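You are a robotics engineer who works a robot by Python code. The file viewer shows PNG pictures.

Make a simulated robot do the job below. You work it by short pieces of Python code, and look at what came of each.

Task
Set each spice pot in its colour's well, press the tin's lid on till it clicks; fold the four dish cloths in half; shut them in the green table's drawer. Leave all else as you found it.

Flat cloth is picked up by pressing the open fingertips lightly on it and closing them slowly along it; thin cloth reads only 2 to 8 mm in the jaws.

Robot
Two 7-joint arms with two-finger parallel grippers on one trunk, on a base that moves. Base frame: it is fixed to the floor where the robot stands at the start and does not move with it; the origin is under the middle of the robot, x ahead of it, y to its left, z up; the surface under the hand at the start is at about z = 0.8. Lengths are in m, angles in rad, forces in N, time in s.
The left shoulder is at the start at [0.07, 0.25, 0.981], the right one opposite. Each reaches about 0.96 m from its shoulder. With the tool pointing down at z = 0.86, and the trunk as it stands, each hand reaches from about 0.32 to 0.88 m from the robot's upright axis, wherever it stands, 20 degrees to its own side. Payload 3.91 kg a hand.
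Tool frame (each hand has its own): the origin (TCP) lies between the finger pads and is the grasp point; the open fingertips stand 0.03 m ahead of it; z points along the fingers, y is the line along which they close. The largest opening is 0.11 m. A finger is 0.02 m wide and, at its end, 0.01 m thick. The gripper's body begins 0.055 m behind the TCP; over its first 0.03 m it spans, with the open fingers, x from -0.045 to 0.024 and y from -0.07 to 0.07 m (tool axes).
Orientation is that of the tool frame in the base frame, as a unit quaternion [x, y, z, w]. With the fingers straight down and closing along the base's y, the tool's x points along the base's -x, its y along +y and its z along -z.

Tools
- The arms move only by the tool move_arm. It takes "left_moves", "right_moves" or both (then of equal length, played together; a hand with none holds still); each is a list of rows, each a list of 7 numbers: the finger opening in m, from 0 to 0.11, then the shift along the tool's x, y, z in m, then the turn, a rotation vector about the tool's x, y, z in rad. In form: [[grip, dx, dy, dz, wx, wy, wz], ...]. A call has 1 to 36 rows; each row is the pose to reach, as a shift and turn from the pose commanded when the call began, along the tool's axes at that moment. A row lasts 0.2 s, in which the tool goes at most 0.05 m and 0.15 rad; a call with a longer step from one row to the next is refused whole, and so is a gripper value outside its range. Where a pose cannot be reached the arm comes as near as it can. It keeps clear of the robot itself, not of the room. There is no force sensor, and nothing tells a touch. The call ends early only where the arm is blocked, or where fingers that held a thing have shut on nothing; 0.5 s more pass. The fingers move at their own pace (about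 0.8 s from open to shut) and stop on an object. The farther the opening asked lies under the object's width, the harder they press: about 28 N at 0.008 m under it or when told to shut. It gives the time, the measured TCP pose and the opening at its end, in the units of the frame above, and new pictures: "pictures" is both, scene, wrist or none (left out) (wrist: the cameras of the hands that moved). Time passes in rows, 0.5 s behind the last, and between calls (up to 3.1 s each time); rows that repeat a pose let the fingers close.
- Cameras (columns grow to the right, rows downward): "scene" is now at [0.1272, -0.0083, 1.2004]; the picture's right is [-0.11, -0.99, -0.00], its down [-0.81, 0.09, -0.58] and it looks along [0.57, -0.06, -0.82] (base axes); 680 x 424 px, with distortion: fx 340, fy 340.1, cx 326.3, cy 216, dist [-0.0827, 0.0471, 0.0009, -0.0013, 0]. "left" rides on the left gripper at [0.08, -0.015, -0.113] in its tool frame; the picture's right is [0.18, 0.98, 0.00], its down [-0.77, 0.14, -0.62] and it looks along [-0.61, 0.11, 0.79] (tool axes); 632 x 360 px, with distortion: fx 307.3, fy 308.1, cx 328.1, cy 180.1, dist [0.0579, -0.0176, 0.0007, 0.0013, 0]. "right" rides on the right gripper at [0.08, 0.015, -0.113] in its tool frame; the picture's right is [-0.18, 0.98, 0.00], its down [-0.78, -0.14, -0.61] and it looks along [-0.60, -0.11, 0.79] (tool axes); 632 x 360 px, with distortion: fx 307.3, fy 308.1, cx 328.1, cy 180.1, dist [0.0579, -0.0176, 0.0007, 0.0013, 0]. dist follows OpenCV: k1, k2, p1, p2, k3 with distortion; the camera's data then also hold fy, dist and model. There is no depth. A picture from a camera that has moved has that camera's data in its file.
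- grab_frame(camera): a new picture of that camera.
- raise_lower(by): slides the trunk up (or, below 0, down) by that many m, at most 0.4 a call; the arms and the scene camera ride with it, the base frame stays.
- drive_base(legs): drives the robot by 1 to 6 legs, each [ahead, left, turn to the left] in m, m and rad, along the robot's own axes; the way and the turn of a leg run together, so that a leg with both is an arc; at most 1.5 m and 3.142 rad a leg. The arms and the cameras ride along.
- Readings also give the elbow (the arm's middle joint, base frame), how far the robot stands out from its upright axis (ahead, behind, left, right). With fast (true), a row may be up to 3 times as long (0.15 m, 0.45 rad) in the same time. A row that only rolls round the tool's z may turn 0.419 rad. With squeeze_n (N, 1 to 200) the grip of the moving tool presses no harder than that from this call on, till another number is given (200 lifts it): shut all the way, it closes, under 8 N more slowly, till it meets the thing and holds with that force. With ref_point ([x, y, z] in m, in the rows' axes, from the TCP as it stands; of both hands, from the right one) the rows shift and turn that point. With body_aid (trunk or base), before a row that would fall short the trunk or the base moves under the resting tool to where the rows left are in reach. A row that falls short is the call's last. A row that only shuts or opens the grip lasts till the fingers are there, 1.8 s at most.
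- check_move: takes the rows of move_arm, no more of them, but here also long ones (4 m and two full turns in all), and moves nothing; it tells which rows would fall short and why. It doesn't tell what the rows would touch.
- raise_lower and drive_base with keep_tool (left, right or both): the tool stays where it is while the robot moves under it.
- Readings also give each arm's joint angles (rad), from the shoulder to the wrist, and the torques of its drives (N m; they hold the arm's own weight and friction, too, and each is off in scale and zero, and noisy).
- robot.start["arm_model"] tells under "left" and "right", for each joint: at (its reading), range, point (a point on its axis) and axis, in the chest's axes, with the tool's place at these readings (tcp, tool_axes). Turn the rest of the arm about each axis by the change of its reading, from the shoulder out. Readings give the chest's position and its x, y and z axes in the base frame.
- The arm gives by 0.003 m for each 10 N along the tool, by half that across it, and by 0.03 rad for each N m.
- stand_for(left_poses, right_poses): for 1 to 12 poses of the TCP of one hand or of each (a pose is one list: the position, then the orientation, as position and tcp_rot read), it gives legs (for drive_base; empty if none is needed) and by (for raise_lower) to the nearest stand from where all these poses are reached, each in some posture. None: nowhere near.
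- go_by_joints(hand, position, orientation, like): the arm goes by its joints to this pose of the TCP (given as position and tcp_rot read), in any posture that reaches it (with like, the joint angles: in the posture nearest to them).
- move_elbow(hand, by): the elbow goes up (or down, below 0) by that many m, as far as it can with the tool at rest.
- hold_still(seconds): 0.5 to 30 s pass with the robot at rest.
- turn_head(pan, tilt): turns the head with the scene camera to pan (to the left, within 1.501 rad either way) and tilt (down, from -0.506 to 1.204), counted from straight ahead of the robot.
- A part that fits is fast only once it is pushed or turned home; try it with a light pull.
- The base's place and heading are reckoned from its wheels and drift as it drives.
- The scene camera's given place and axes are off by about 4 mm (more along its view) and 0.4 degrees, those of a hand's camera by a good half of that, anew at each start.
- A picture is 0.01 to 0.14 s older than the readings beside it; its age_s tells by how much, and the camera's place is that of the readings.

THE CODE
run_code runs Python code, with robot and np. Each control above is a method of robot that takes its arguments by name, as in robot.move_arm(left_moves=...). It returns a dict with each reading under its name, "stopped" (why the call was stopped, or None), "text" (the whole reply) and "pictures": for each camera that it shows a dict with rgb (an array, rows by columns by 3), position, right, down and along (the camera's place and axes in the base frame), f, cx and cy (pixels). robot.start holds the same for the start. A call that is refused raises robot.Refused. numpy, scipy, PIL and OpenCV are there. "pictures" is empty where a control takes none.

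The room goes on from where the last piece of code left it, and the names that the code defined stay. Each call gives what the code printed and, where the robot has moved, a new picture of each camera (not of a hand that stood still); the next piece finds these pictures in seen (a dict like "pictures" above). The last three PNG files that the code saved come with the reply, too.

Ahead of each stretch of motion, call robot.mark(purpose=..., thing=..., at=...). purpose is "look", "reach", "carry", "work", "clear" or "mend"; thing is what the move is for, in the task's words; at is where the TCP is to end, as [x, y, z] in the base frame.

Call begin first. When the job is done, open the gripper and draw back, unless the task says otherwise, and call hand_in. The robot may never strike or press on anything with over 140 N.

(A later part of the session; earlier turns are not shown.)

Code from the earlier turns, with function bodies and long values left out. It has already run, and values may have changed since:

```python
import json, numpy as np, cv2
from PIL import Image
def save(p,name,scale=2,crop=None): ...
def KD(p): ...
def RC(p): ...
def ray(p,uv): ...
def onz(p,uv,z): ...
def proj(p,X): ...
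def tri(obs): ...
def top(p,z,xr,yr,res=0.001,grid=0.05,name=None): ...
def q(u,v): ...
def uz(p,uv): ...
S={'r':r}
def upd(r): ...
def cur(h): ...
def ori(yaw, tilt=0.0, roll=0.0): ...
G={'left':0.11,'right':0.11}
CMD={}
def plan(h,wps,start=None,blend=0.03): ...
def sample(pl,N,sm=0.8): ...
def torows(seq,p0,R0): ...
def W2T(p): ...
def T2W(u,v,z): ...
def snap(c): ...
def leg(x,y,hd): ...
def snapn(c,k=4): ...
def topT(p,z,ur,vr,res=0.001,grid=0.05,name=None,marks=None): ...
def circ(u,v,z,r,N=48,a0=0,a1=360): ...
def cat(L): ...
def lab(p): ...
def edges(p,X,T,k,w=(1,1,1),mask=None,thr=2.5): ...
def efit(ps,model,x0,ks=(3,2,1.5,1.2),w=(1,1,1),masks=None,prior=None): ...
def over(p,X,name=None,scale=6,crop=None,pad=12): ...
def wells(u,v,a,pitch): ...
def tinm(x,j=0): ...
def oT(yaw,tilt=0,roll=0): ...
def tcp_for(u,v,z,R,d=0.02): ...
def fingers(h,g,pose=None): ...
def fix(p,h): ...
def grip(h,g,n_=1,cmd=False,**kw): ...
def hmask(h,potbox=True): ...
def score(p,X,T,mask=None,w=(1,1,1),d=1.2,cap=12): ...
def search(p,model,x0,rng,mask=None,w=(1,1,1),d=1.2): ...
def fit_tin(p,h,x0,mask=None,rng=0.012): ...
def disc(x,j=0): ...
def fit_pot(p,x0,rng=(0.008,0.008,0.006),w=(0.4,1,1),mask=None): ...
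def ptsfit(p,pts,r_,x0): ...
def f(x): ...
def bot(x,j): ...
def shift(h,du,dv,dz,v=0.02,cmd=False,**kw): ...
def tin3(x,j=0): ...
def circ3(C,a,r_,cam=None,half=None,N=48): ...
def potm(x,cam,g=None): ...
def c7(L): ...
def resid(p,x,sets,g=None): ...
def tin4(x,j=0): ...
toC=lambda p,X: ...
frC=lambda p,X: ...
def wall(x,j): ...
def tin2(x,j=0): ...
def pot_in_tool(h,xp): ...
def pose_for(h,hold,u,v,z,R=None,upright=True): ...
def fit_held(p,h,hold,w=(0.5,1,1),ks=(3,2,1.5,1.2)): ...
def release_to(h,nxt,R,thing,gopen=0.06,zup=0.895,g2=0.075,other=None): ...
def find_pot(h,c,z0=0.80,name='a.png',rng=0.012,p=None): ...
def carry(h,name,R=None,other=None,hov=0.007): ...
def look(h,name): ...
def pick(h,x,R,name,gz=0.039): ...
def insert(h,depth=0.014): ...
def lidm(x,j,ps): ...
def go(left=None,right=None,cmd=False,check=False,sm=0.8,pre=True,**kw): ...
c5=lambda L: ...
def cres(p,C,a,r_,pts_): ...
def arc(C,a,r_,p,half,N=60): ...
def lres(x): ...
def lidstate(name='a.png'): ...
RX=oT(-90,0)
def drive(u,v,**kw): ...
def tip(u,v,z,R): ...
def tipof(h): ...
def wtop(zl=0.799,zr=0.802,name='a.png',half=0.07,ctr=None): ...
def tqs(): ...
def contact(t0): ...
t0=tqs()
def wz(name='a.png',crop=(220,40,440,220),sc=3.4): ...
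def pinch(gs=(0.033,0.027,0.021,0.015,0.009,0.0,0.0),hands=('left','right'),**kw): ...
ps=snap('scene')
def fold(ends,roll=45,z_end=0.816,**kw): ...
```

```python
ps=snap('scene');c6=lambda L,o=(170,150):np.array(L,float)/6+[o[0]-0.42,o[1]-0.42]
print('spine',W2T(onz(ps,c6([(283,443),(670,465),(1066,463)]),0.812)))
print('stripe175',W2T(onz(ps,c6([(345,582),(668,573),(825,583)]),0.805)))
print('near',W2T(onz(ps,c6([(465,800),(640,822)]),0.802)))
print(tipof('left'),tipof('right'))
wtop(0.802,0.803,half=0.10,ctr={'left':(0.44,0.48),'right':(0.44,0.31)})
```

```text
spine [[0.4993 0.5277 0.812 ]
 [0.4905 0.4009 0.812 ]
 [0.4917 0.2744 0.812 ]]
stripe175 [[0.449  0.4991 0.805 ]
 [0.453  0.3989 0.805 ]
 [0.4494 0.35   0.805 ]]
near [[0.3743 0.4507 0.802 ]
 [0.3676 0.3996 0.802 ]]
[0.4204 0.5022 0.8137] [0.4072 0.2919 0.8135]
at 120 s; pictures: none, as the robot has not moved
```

```python
R45=oT(-90,0,45)
def letgo(g=0.036,back=0.045,up=0.012):
    a={}
    for h in ('left','right'):
        p0,R0=cur(h);y=R0.apply([0,1,0]);y=y*np.sign(y[2])
        p1=p0+y*g/2
        a[h]=[dict(p=p1,g=g,n=3),dict(p=p1+T2W(-back,0,up),v=0.015)]
    G['left']=G['right']=0.004
    return go(**a,sm=0.3)
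robot.mark(purpose='clear',thing='yellow dish cloth',at=list(cur('left')[0]+T2W(-0.035,0,0.025)))
letgo()
wz(crop=(170,0,480,230),sc=2.5);save(snap('scene'),'b.png',6,(170,150,400,330))
```

```text
Traceback (most recent call last):
  File "code54", line 12, in <module>
    letgo()
    ~~~~~^^
  File "code54", line 10, in letgo
    return go(**a,sm=0.3)
  File "code37", line 10, in go
    if 'every row is in reach' not in c['text'] or 'short' in c['text']: raise Exception('not in reach: '+c['text'])
                                                                         ^^^^^^^^^^^^^^^^^^^^^^^^^^^^^^^^^^^^^^^^^^^
Exception: not in reach: left hand would fall short: row 5, 6, 7 (row 5: joint 4 at its end (1 is at the shoulder); short by 0.009 m and 0.0 rad; the last pose is in reach with the trunk moved by 0.1 m; with body_aid the robot looks for a place from which the rows are in reach)
at 120 s; pictures: scene
```

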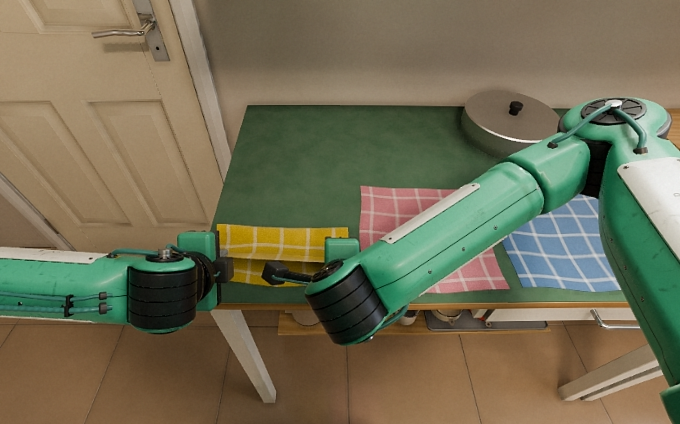

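```python
def letgo(g=0.036,back=0.05,up=0.008,roll=25):
    a={}
    for h in ('left','right'):
        p0,R0=cur(h);y=R0.apply([0,1,0]);y=y*np.sign(y[2])
        p1=p0+y*g/2;tp=W2T(p1+R0.apply([0,0,0.03]));R=oT(-90,0,roll)
        a[h]=[dict(p=p1,g=g,n=3),dict(p=tip(tp[0]-back,tp[1],tp[2]+up,R),R=R,v=0.014)]
    G['left']=G['right']=0.004
    return go(**a,sm=0.3)
letgo()
wz(crop=(170,0,480,230),sc=2.5);save(snap('scene'),'b.png',6,(170,150,400,330))
```

```text
left N 7 t 122.3 at [0.1695 0.6012 0.8623] uv [0.3704 0.503  0.8623] err mm [-0.4  0.7  0.7] rot [-0.001 -0.006 -0.002] grip 0.0364 elbow [0.2631 0.8722 1.034 ]
right N 7 t 122.3 at [0.2319 0.3991 0.8616] uv [0.3576 0.2918 0.8616] err mm [0.3 0.1 0.2] rot [ 0.001  0.001 -0.003] grip 0.0364 elbow [ 0.3975 -0.0567  1.0781]
at 122 s; pictures: scene, right, left, a.png, b.png
```

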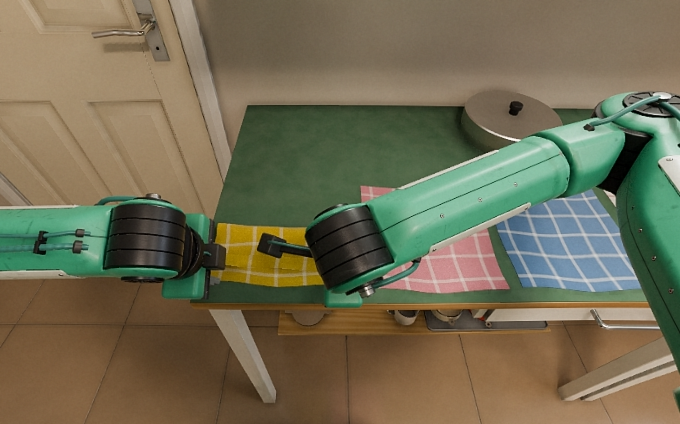

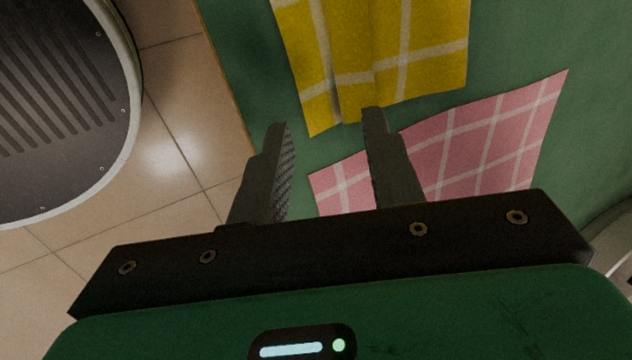

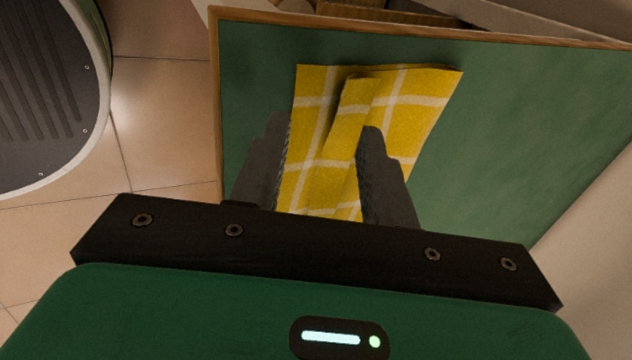

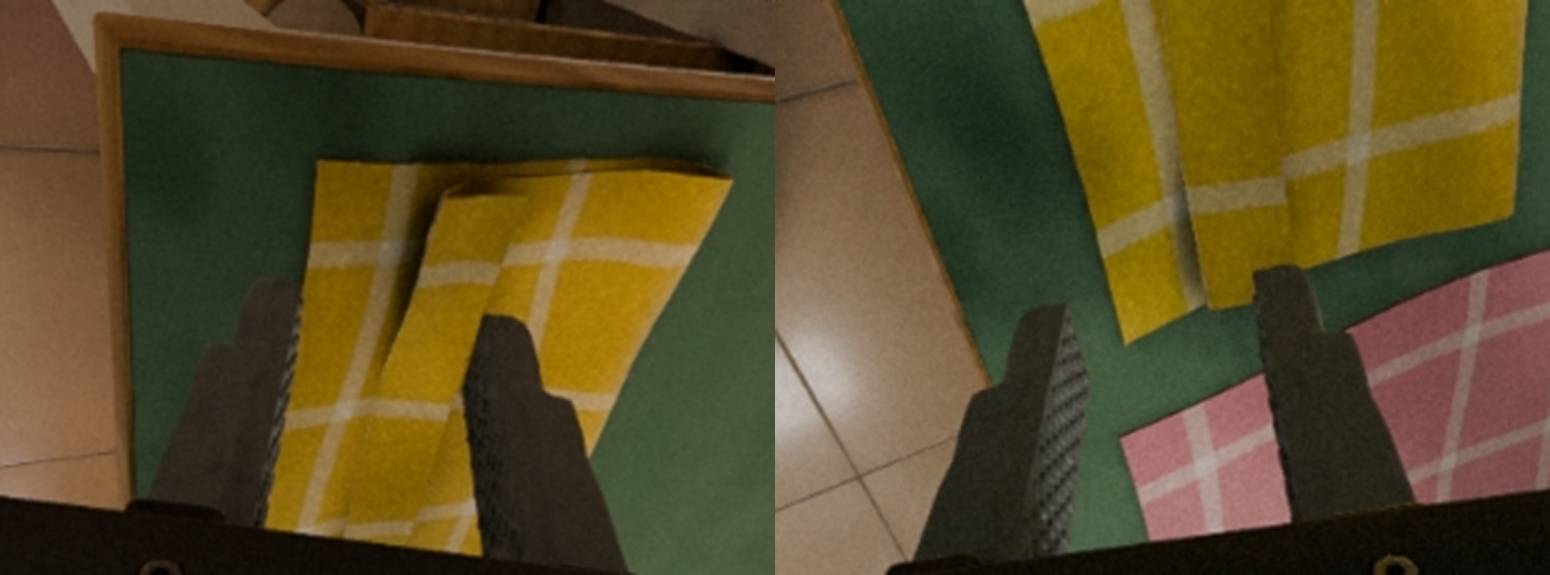

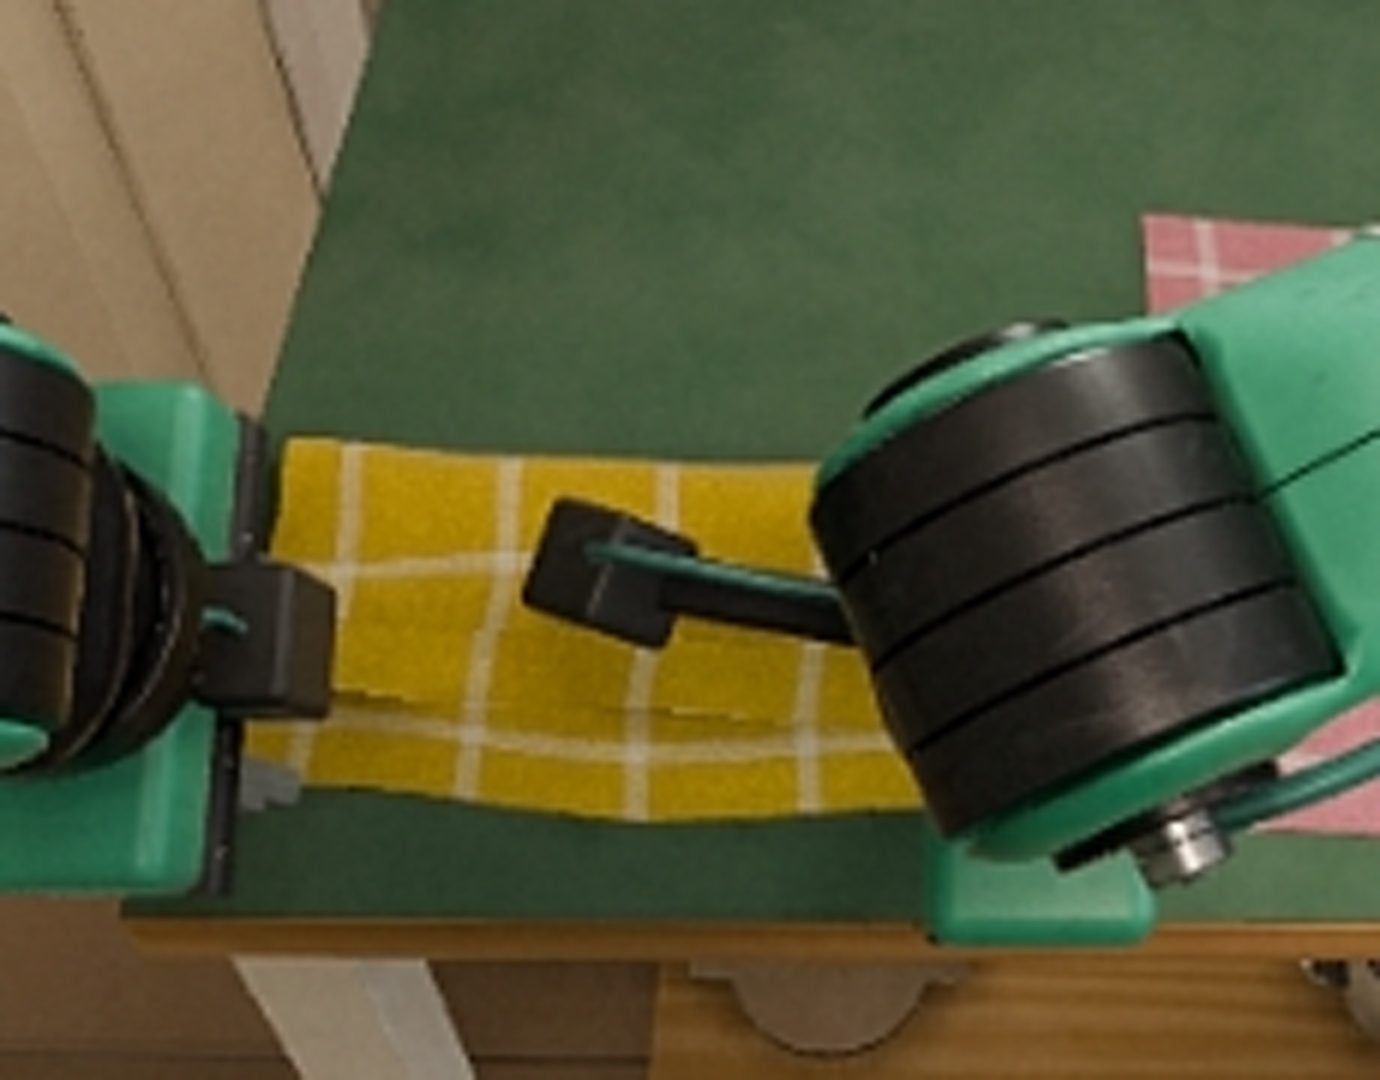

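```python
def wtop(zl=0.799,zr=0.802,name='a.png',half=0.07,ctr=None):
    ims=[]
    for h,z in (('left',zl),('right',zr)):
        c=tipof(h) if ctr is None else ctr[h];p=fix(snap(h),h)
        ims.append(topT(p,z,(round(c[0],2)-half,round(c[0],2)+half),(round(c[1],2)-half,round(c[1],2)+half),half/370,0.01 if half<0.075 else 0.02,marks=[tipof(h)]))
    m=min(i.shape[0] for i in ims);Image.fromarray(np.hstack([i[:m] for i in ims])).save(name)
wtop(0.803,0.803,half=0.09,ctr={'left':(0.44,0.47),'right':(0.43,0.32)})
```

```text
at 122 s; pictures: a.png
```

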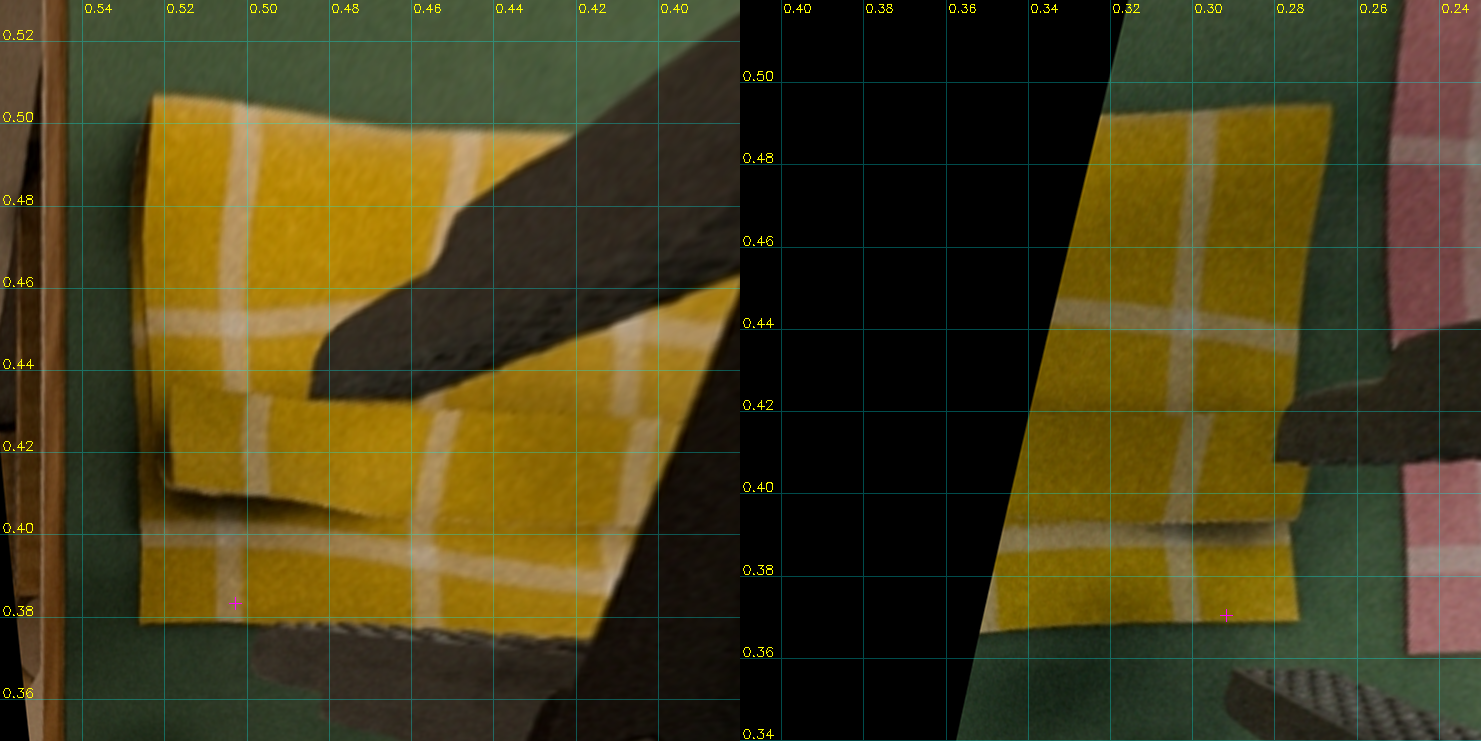

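```python
t0=None
robot.mark(purpose='mend',thing='yellow dish cloth',at=list(tip(0.41,0.495,0.80,RX)))
tg={'left':(0.436,0.495),'right':(0.422,0.300)}
go(**{h:[dict(p=tip(*tg[h],0.826,RX),R=RX,g=0.008,v=0.02),dict(p=tip(*tg[h],0.810,RX),v=0.012),dict(p=tip(*tg[h],0.7998,RX),v=0.006)] for h in tg},sm=0.4)
for h in tg: print(h,tipof(h),S['r'][h+'_joint torques'])
wz()
```

```text
left N 7 t 124.9 at [0.2343 0.6167 0.8306] uv [0.4365 0.4946 0.8306] err mm [ 0.6 -0.2  0.8] rot [ 0.003  0.008 -0.   ] grip 0.0077 elbow [0.2994 0.8382 1.0318]
right N 7 t 124.9 at [0.2901 0.4296 0.8309] uv [0.4228 0.2999 0.8309] err mm [0.8 0.2 1.1] rot [-0.004  0.001 -0.002] grip 0.0084 elbow [ 0.3921 -0.0686  1.0519]
left [0.4363 0.4948 0.8006] [26.43, 1.14, 6.73, 1.21, 0.02, 0.18, 0.2]
right [0.4228 0.2998 0.8009] [24.03, -0.95, 5.49, 1.53, 0.15, -0.21, -0.01]
at 125 s; pictures: scene, right, left, a.png
```

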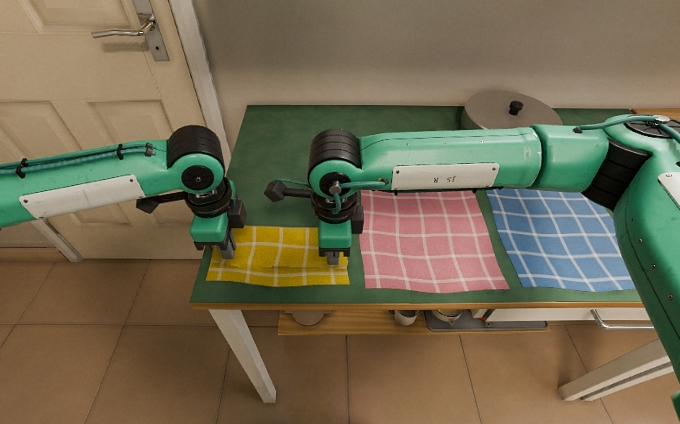

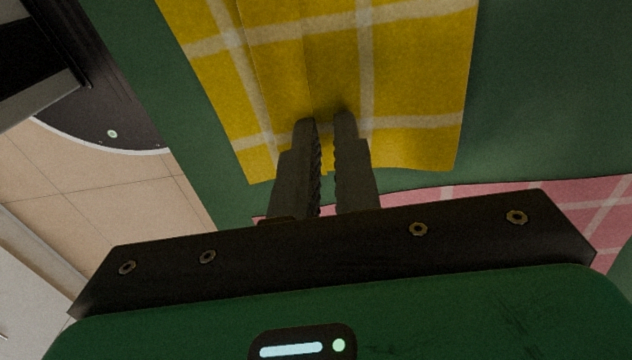

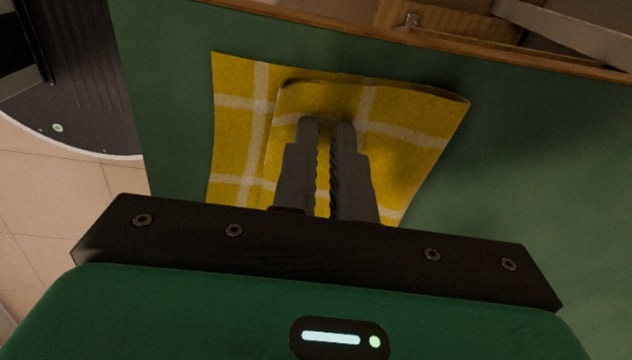

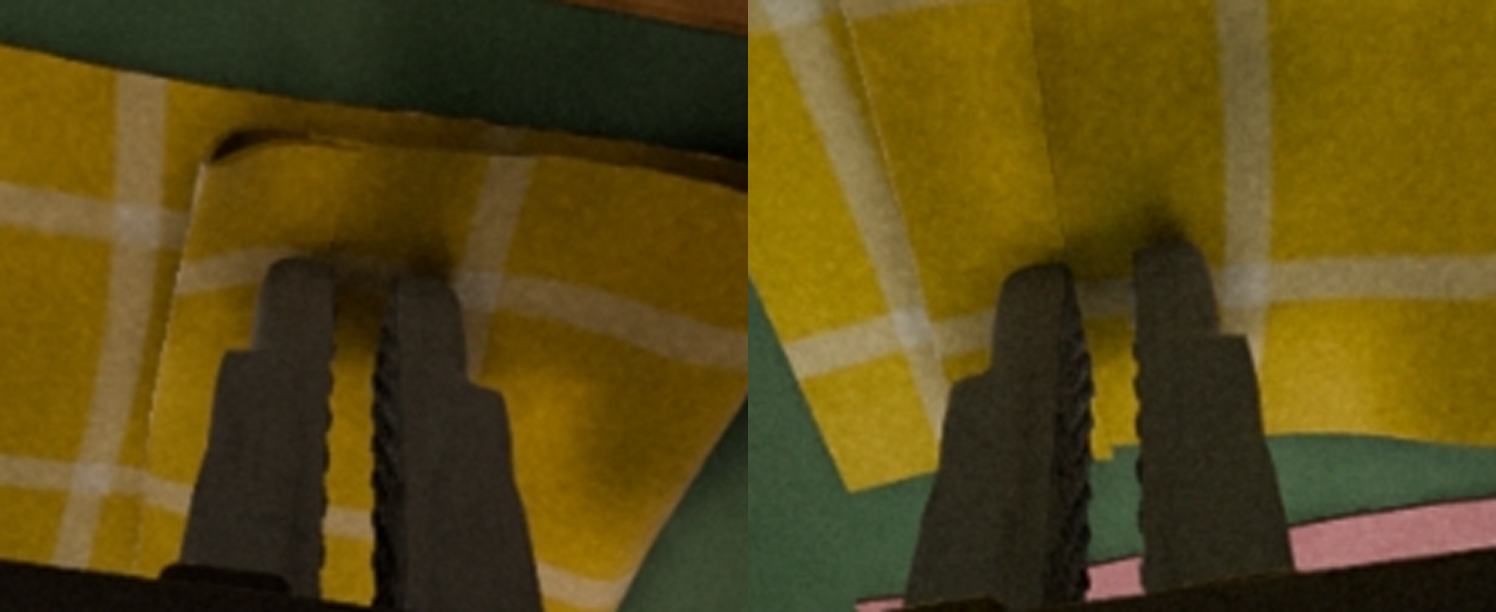

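```python
go(**{h:[dict(p=CMD[h][0]+T2W(-0.026,0,-0.0007),g=0.06,n=8)] for h in tg},cmd=True,sm=0.3)
wz();save(snap('scene'),'b.png',6,(170,180,400,330))
```

```text
left N 8 t 127.0 at [0.211  0.6077 0.8305] uv [0.4115 0.4944 0.8305] err mm [1.6 0.  1.4] rot [0.    0.007 0.001] grip 0.0595 elbow [0.2925 0.845  1.03  ]
right N 8 t 127.0 at [0.2661 0.4209 0.8309] uv [0.3973 0.3002 0.8309] err mm [1.1 0.6 1.8] rot [-0.003 -0.001 -0.002] grip 0.0592 elbow [ 0.3908 -0.0691  1.0499]
at 127 s; pictures: scene, right, left, a.png, b.png
```

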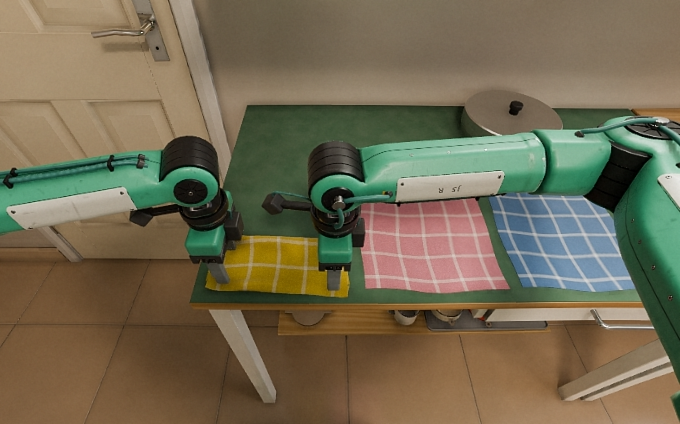

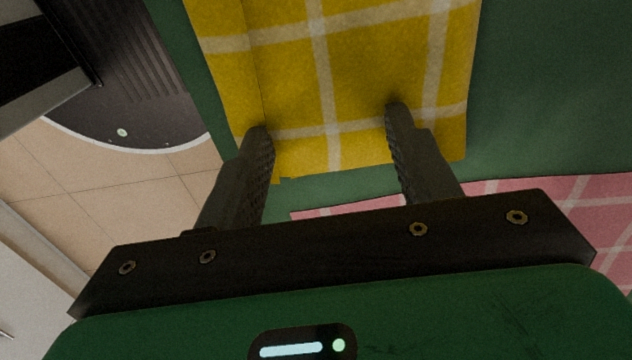

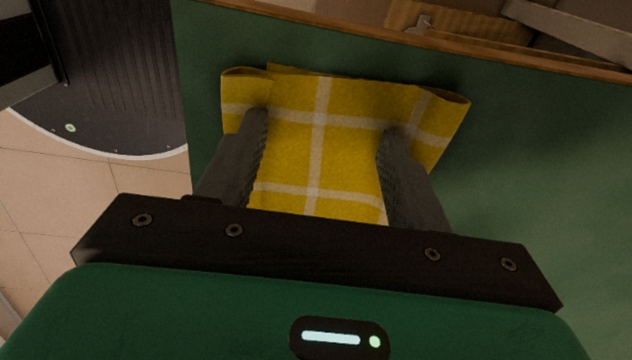

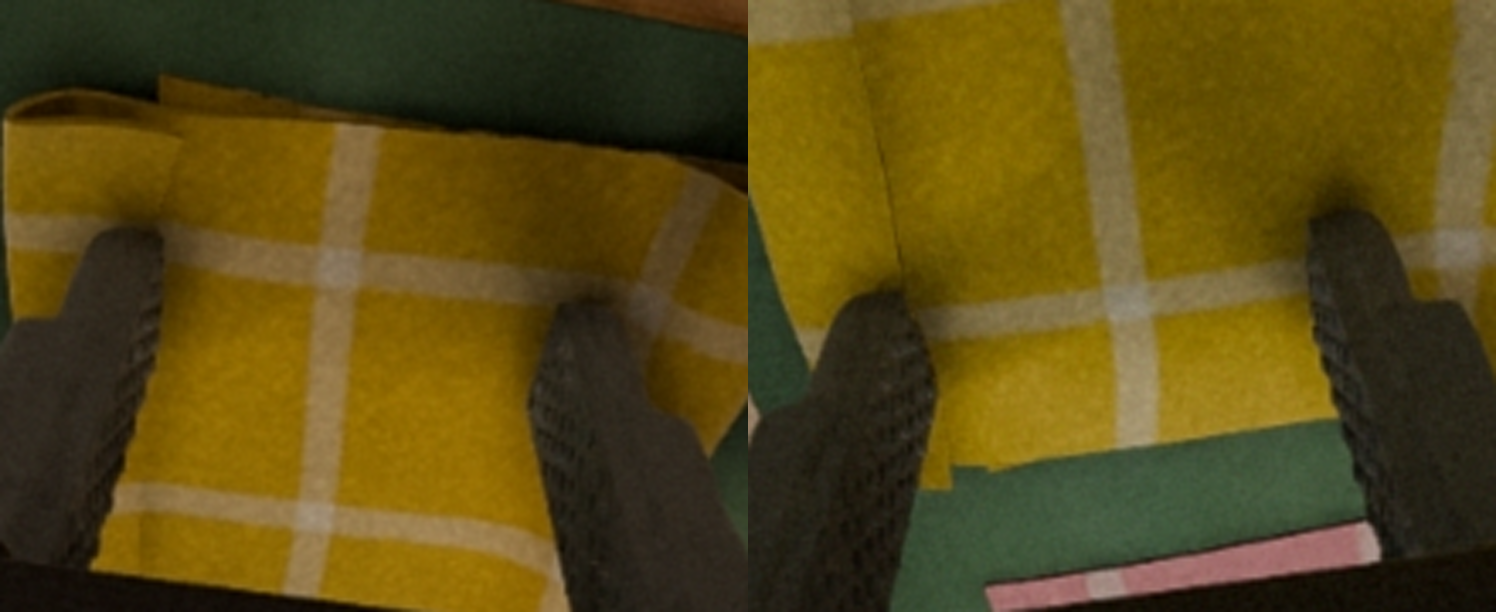

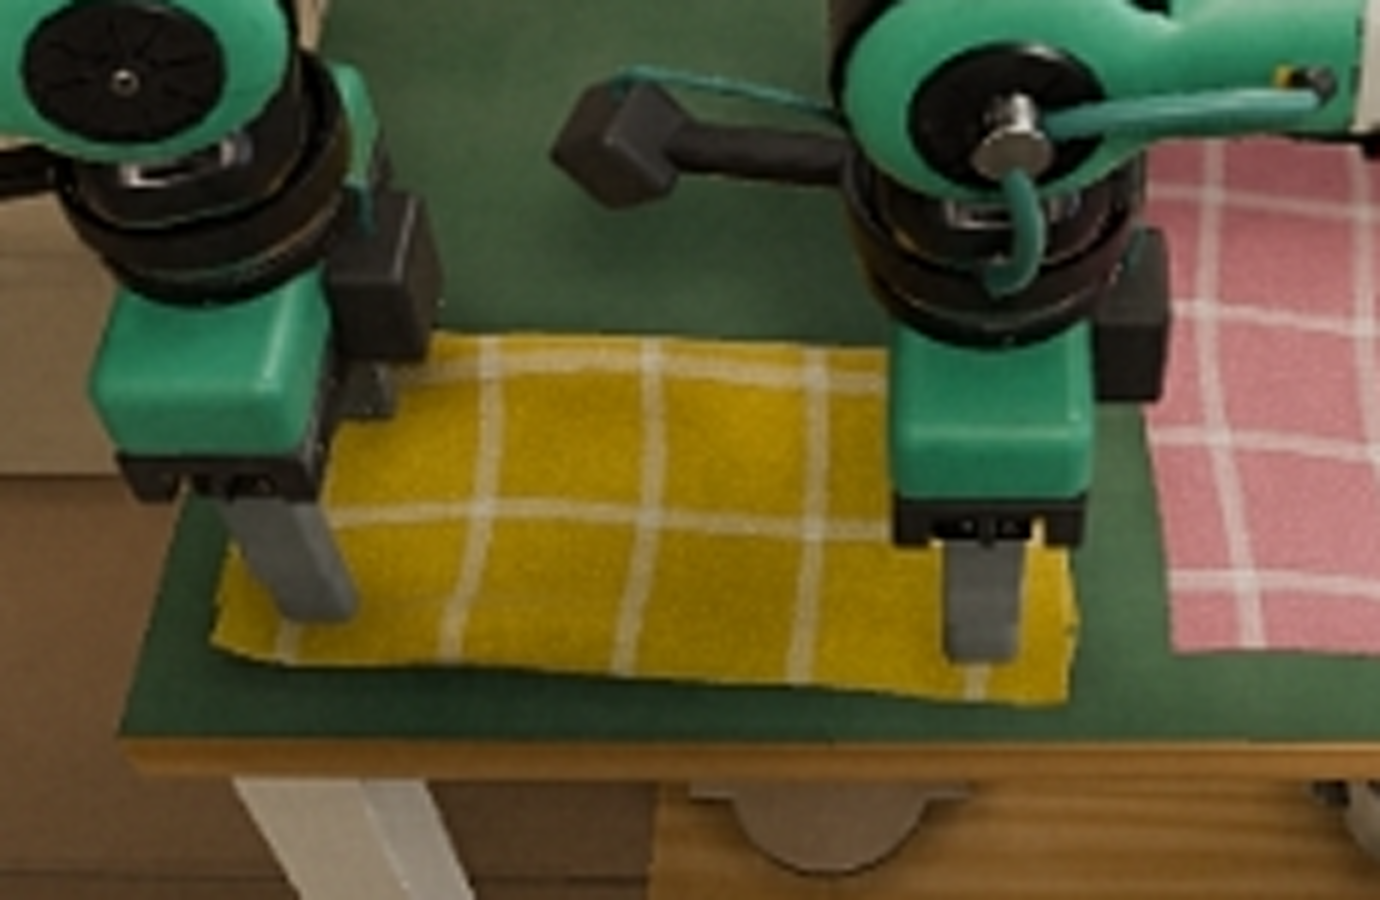

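```python
wtop(0.804,0.804,half=0.08,ctr={'left':(0.42,0.48),'right':(0.41,0.32)})
```

```text
at 127 s; pictures: a.png
```

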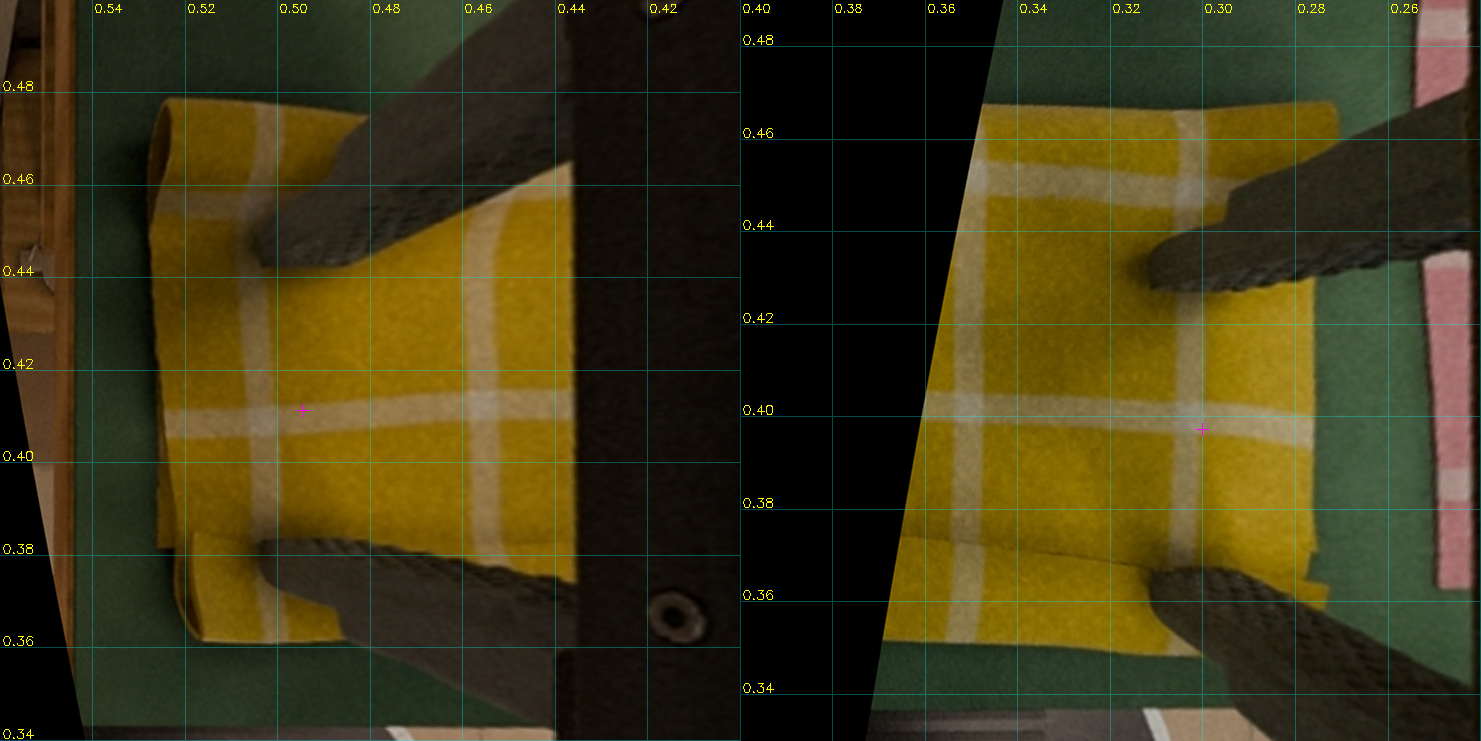

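```python
tg={'left':(0.454,0.500),'right':(0.446,0.300)}
robot.mark(purpose='mend',thing='yellow dish cloth',at=list(tip(*tg['left'],0.80,RX)))
a={}
for h in tg:
    s0=tipof(h)
    a[h]=[dict(p=tip(s0[0],s0[1],0.818,RX),R=RX,v=0.012),dict(p=tip(*tg[h],0.82,RX),g=0.036,v=0.018),dict(p=tip(*tg[h],0.807,RX),v=0.01),dict(p=tip(*tg[h],0.7978,RX),v=0.006)]
go(**a,sm=0.4)
for h in tg: print(h,tipof(h))
wz('b.png')
ez=[cur(h)[0][2]-CMD[h][0][2] for h in tg];print(ez)
if min(ez)>0.0008:
    pinch((0.029,0.022,0.016,0.009,0.0,0.0));wz()
```

```text
left N 7 t 129.1 at [0.2475 0.6274 0.83  ] uv [0.4526 0.5    0.83  ] err mm [-1.3 -0.5  2.2] rot [0.    0.    0.001] grip 0.0367 elbow [0.2994 0.8382 1.0289]
right N 7 t 129.1 at [0.3102 0.4375 0.8297] uv [0.4444 0.3002 0.8297] err mm [-1.5 -0.4  1.9] rot [-0.003 -0.001  0.007] grip 0.0347 elbow [ 0.3922 -0.0652  1.0502]
left [0.4526 0.5    0.8   ]
right [0.4444 0.3001 0.7997]
[np.float64(0.0021999999999999797), np.float64(0.0019000000000000128)]
t 136.1 [0.0024, 0.0024]
at 136 s; pictures: scene, right, left, b.png, a.png
```

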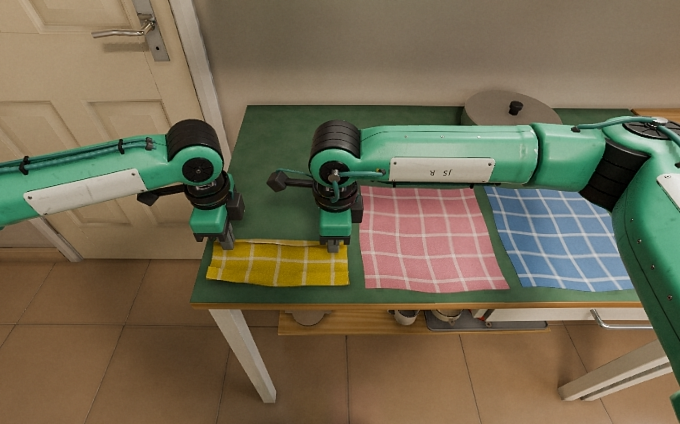

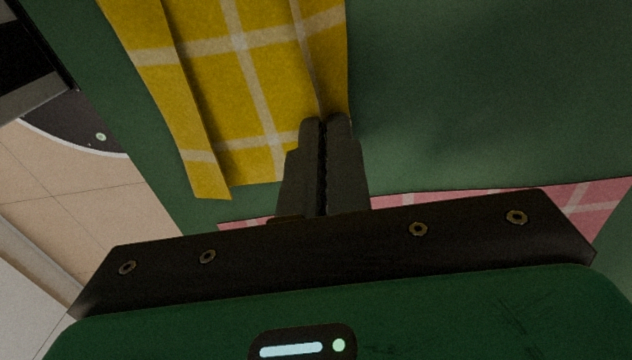

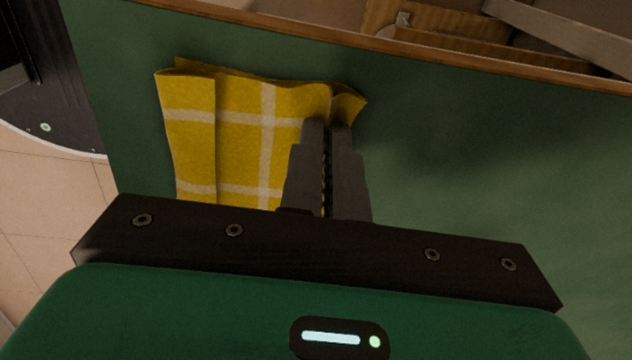

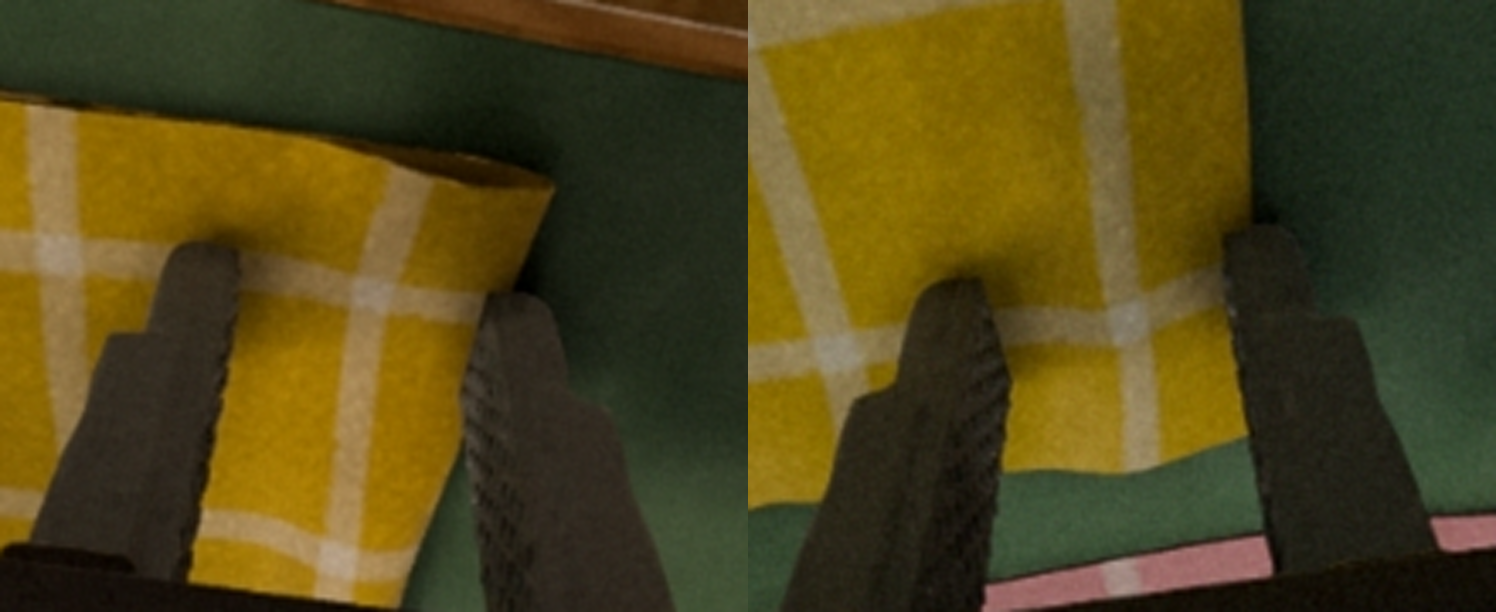

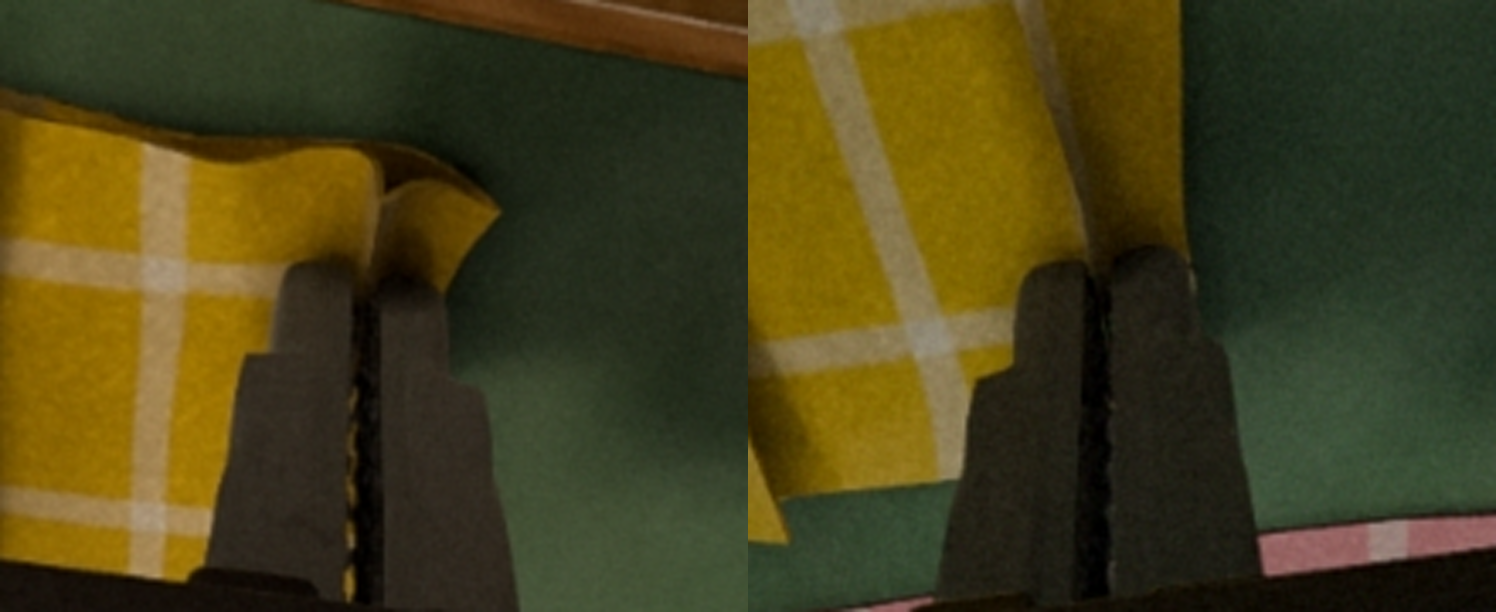

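```python
def hang(ue=0.56,z=0.93,roll=20,dv=0,**kw):
    a={};R=oT(-90,0,roll);um=np.mean([tipof(h)[0] for h in ('left','right')])
    for h in ('left','right'):
        s0=tipof(h);du=ue-um
        a[h]=[dict(p=tip(s0[0]+0.1*du,s0[1],0.86,RX),R=RX,v=0.018),dict(p=tip(s0[0]+0.45*du,s0[1]+0.3*dv,z-0.005,oT(-90,0,roll/2)),R=oT(-90,0,roll/2),v=0.02),dict(p=tip(s0[0]+du,s0[1]+dv,z,R),R=R,v=0.02)]
    return go(**a,**kw)
hang()
wz(crop=(170,0,480,230),sc=2.5);save(snap('scene'),'b.png',6,(170,110,400,310))
```

```text
left N 10 t 139.3 at [0.3405 0.662  0.9549] uv [0.5519 0.4996 0.9549] err mm [-2.  -0.8 -3.3] rot [0.001 0.004 0.001] grip 0.0024 elbow [0.3166 0.8265 1.0877]
right N 10 t 139.3 at [0.4041 0.4728 0.9542] uv [0.5447 0.3002 0.9542] err mm [-0.7  0.  -4. ] rot [-0.009  0.001 -0.002] grip 0.0024 elbow [ 0.3939 -0.0608  1.1289]
at 141 s; pictures: scene, right, left, a.png, b.png
```

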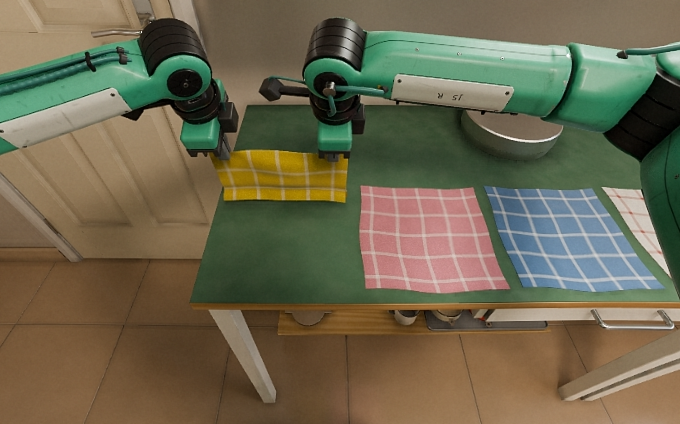

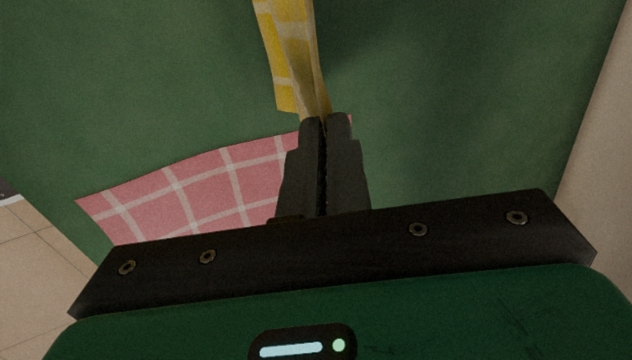

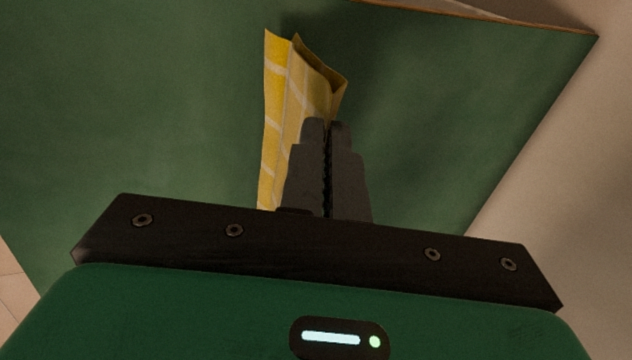

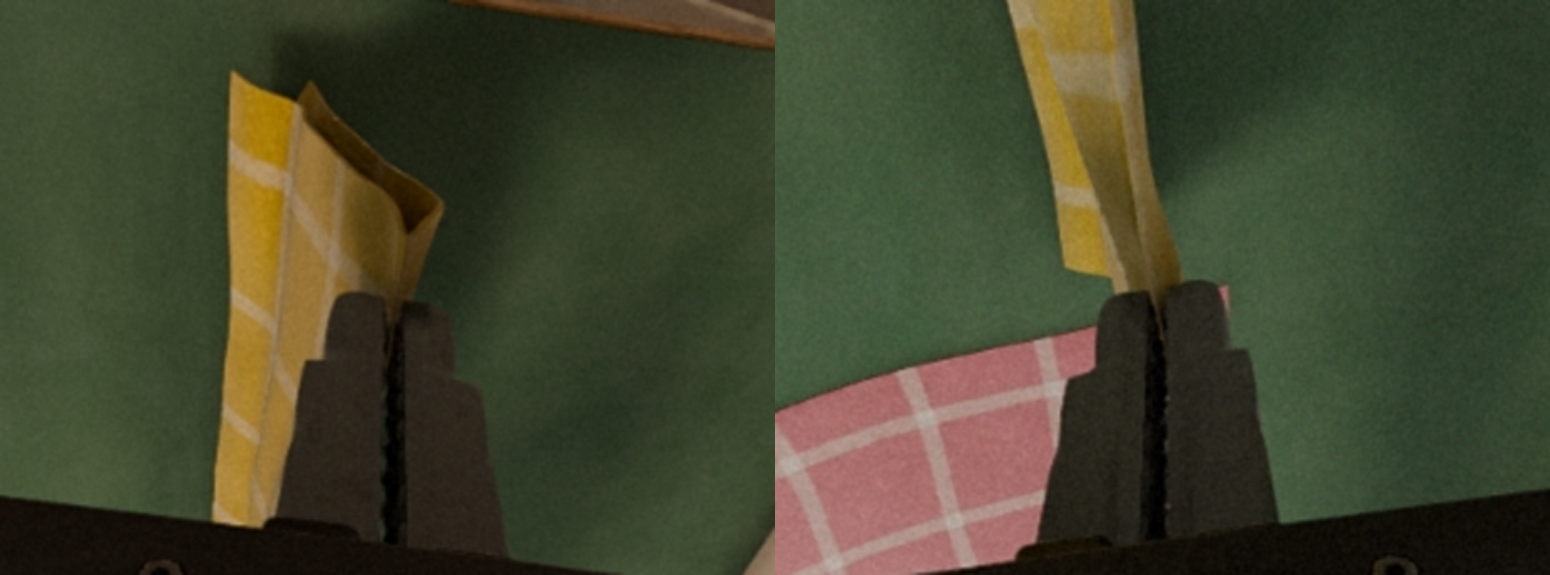

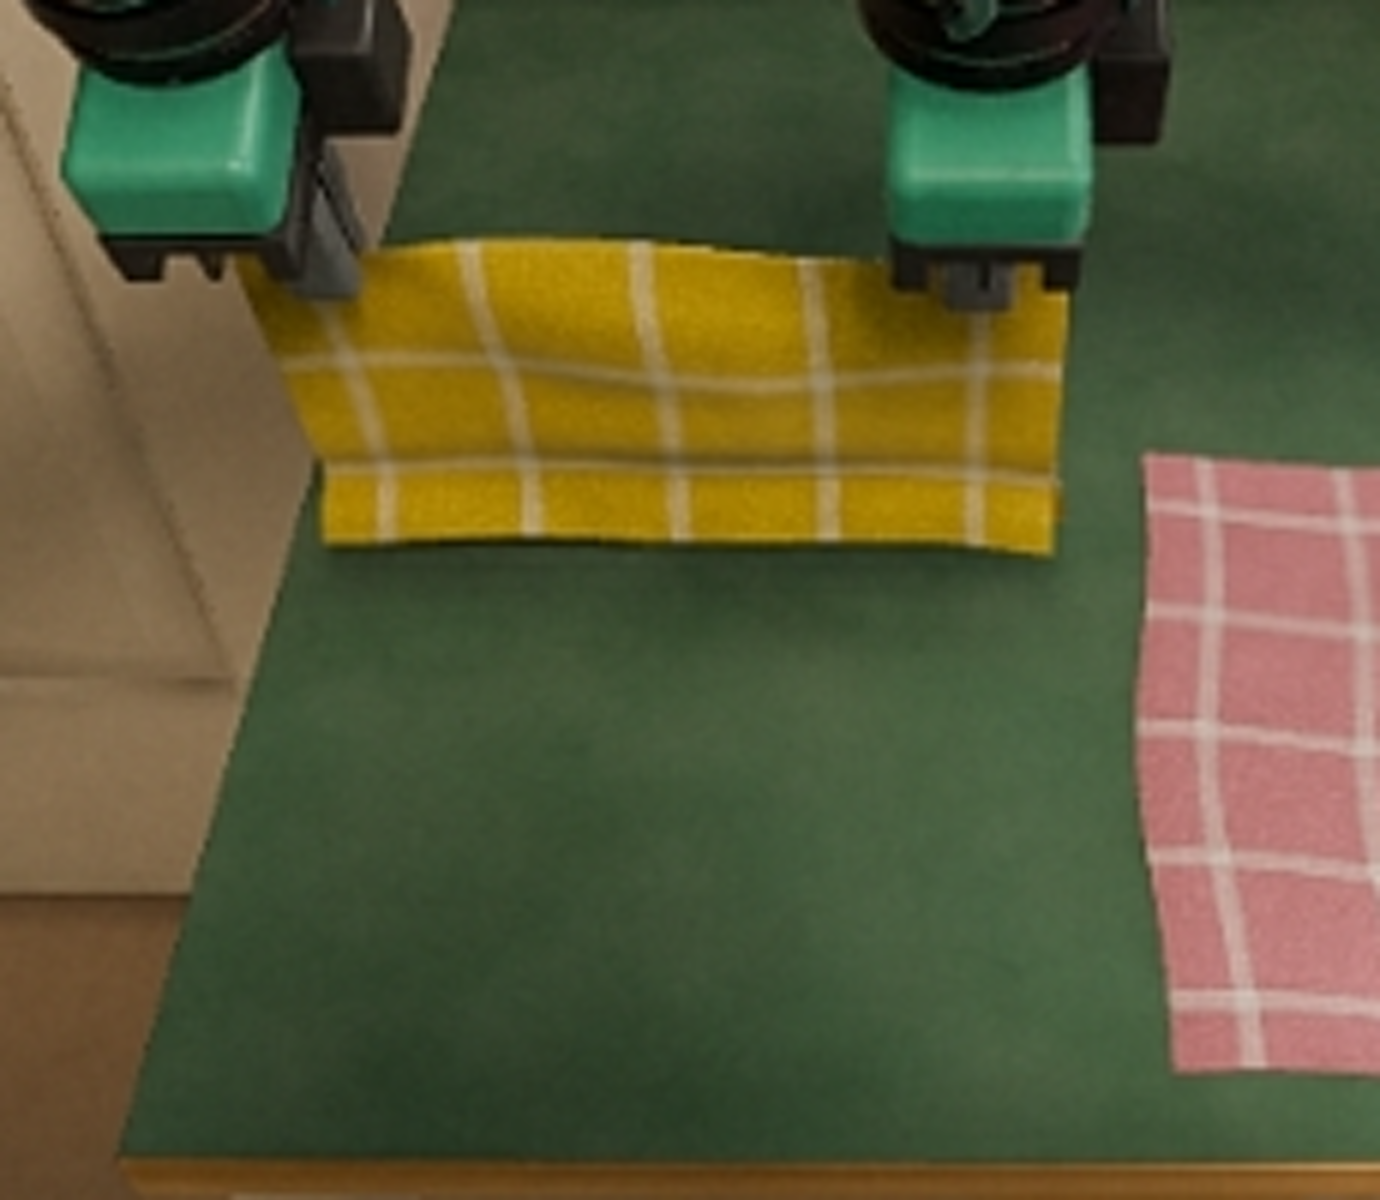

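```python
def lay_pts(h,u0,v,z0,sg,roll_end,roll0=0,L=0.105,zend=0.015):
    w=[]
    for x_,hh,f_ in ((0.0,L+0.012,0),(0.018,L-0.006,0.15),(0.042,0.078,0.35),(0.068,0.055,0.6),(0.092,0.032,0.85),(L+0.010,zend,1)):
        R=oT(-90,0,roll0+(roll_end-roll0)*f_)
        w.append(dict(p=tip(u0+sg*x_,v,z0+hh,R),R=R,v=0.016,w=0.1))
    return w
offs={'left':0.004,'right':-0.004}
a={}
for h in ('left','right'):
    s0=tipof(h);R=oT(-90,0,0)
    a[h]=[dict(p=tip(0.40+offs[h],s0[1],0.932,R),R=R,v=0.022),dict(p=tip(0.395+offs[h],s0[1],0.926,R),n=2)]+lay_pts(h,0.395+offs[h],s0[1],0.80,1,-40)
go(**a,sm=0.6)
wz(crop=(170,0,480,230),sc=2.5);save(snap('scene'),'b.png',6,(170,150,400,330))
```

```text
left N 21 t 145.7 at [0.3231 0.6551 0.8375] uv [0.5331 0.4993 0.8375] err mm [ 0.  -0.4 -0.5] rot [ 0.    -0.004  0.   ] grip 0.0024 elbow [0.3745 0.7362 1.0581]
right N 21 t 145.7 at [0.3862 0.4667 0.8372] uv [0.5258 0.3008 0.8372] err mm [ 0.2  1.  -0.8] rot [ 0.006 -0.001 -0.001] grip 0.0024 elbow [0.4086 0.0151 1.032 ]
at 146 s; pictures: scene, right, left, a.png, b.png
```

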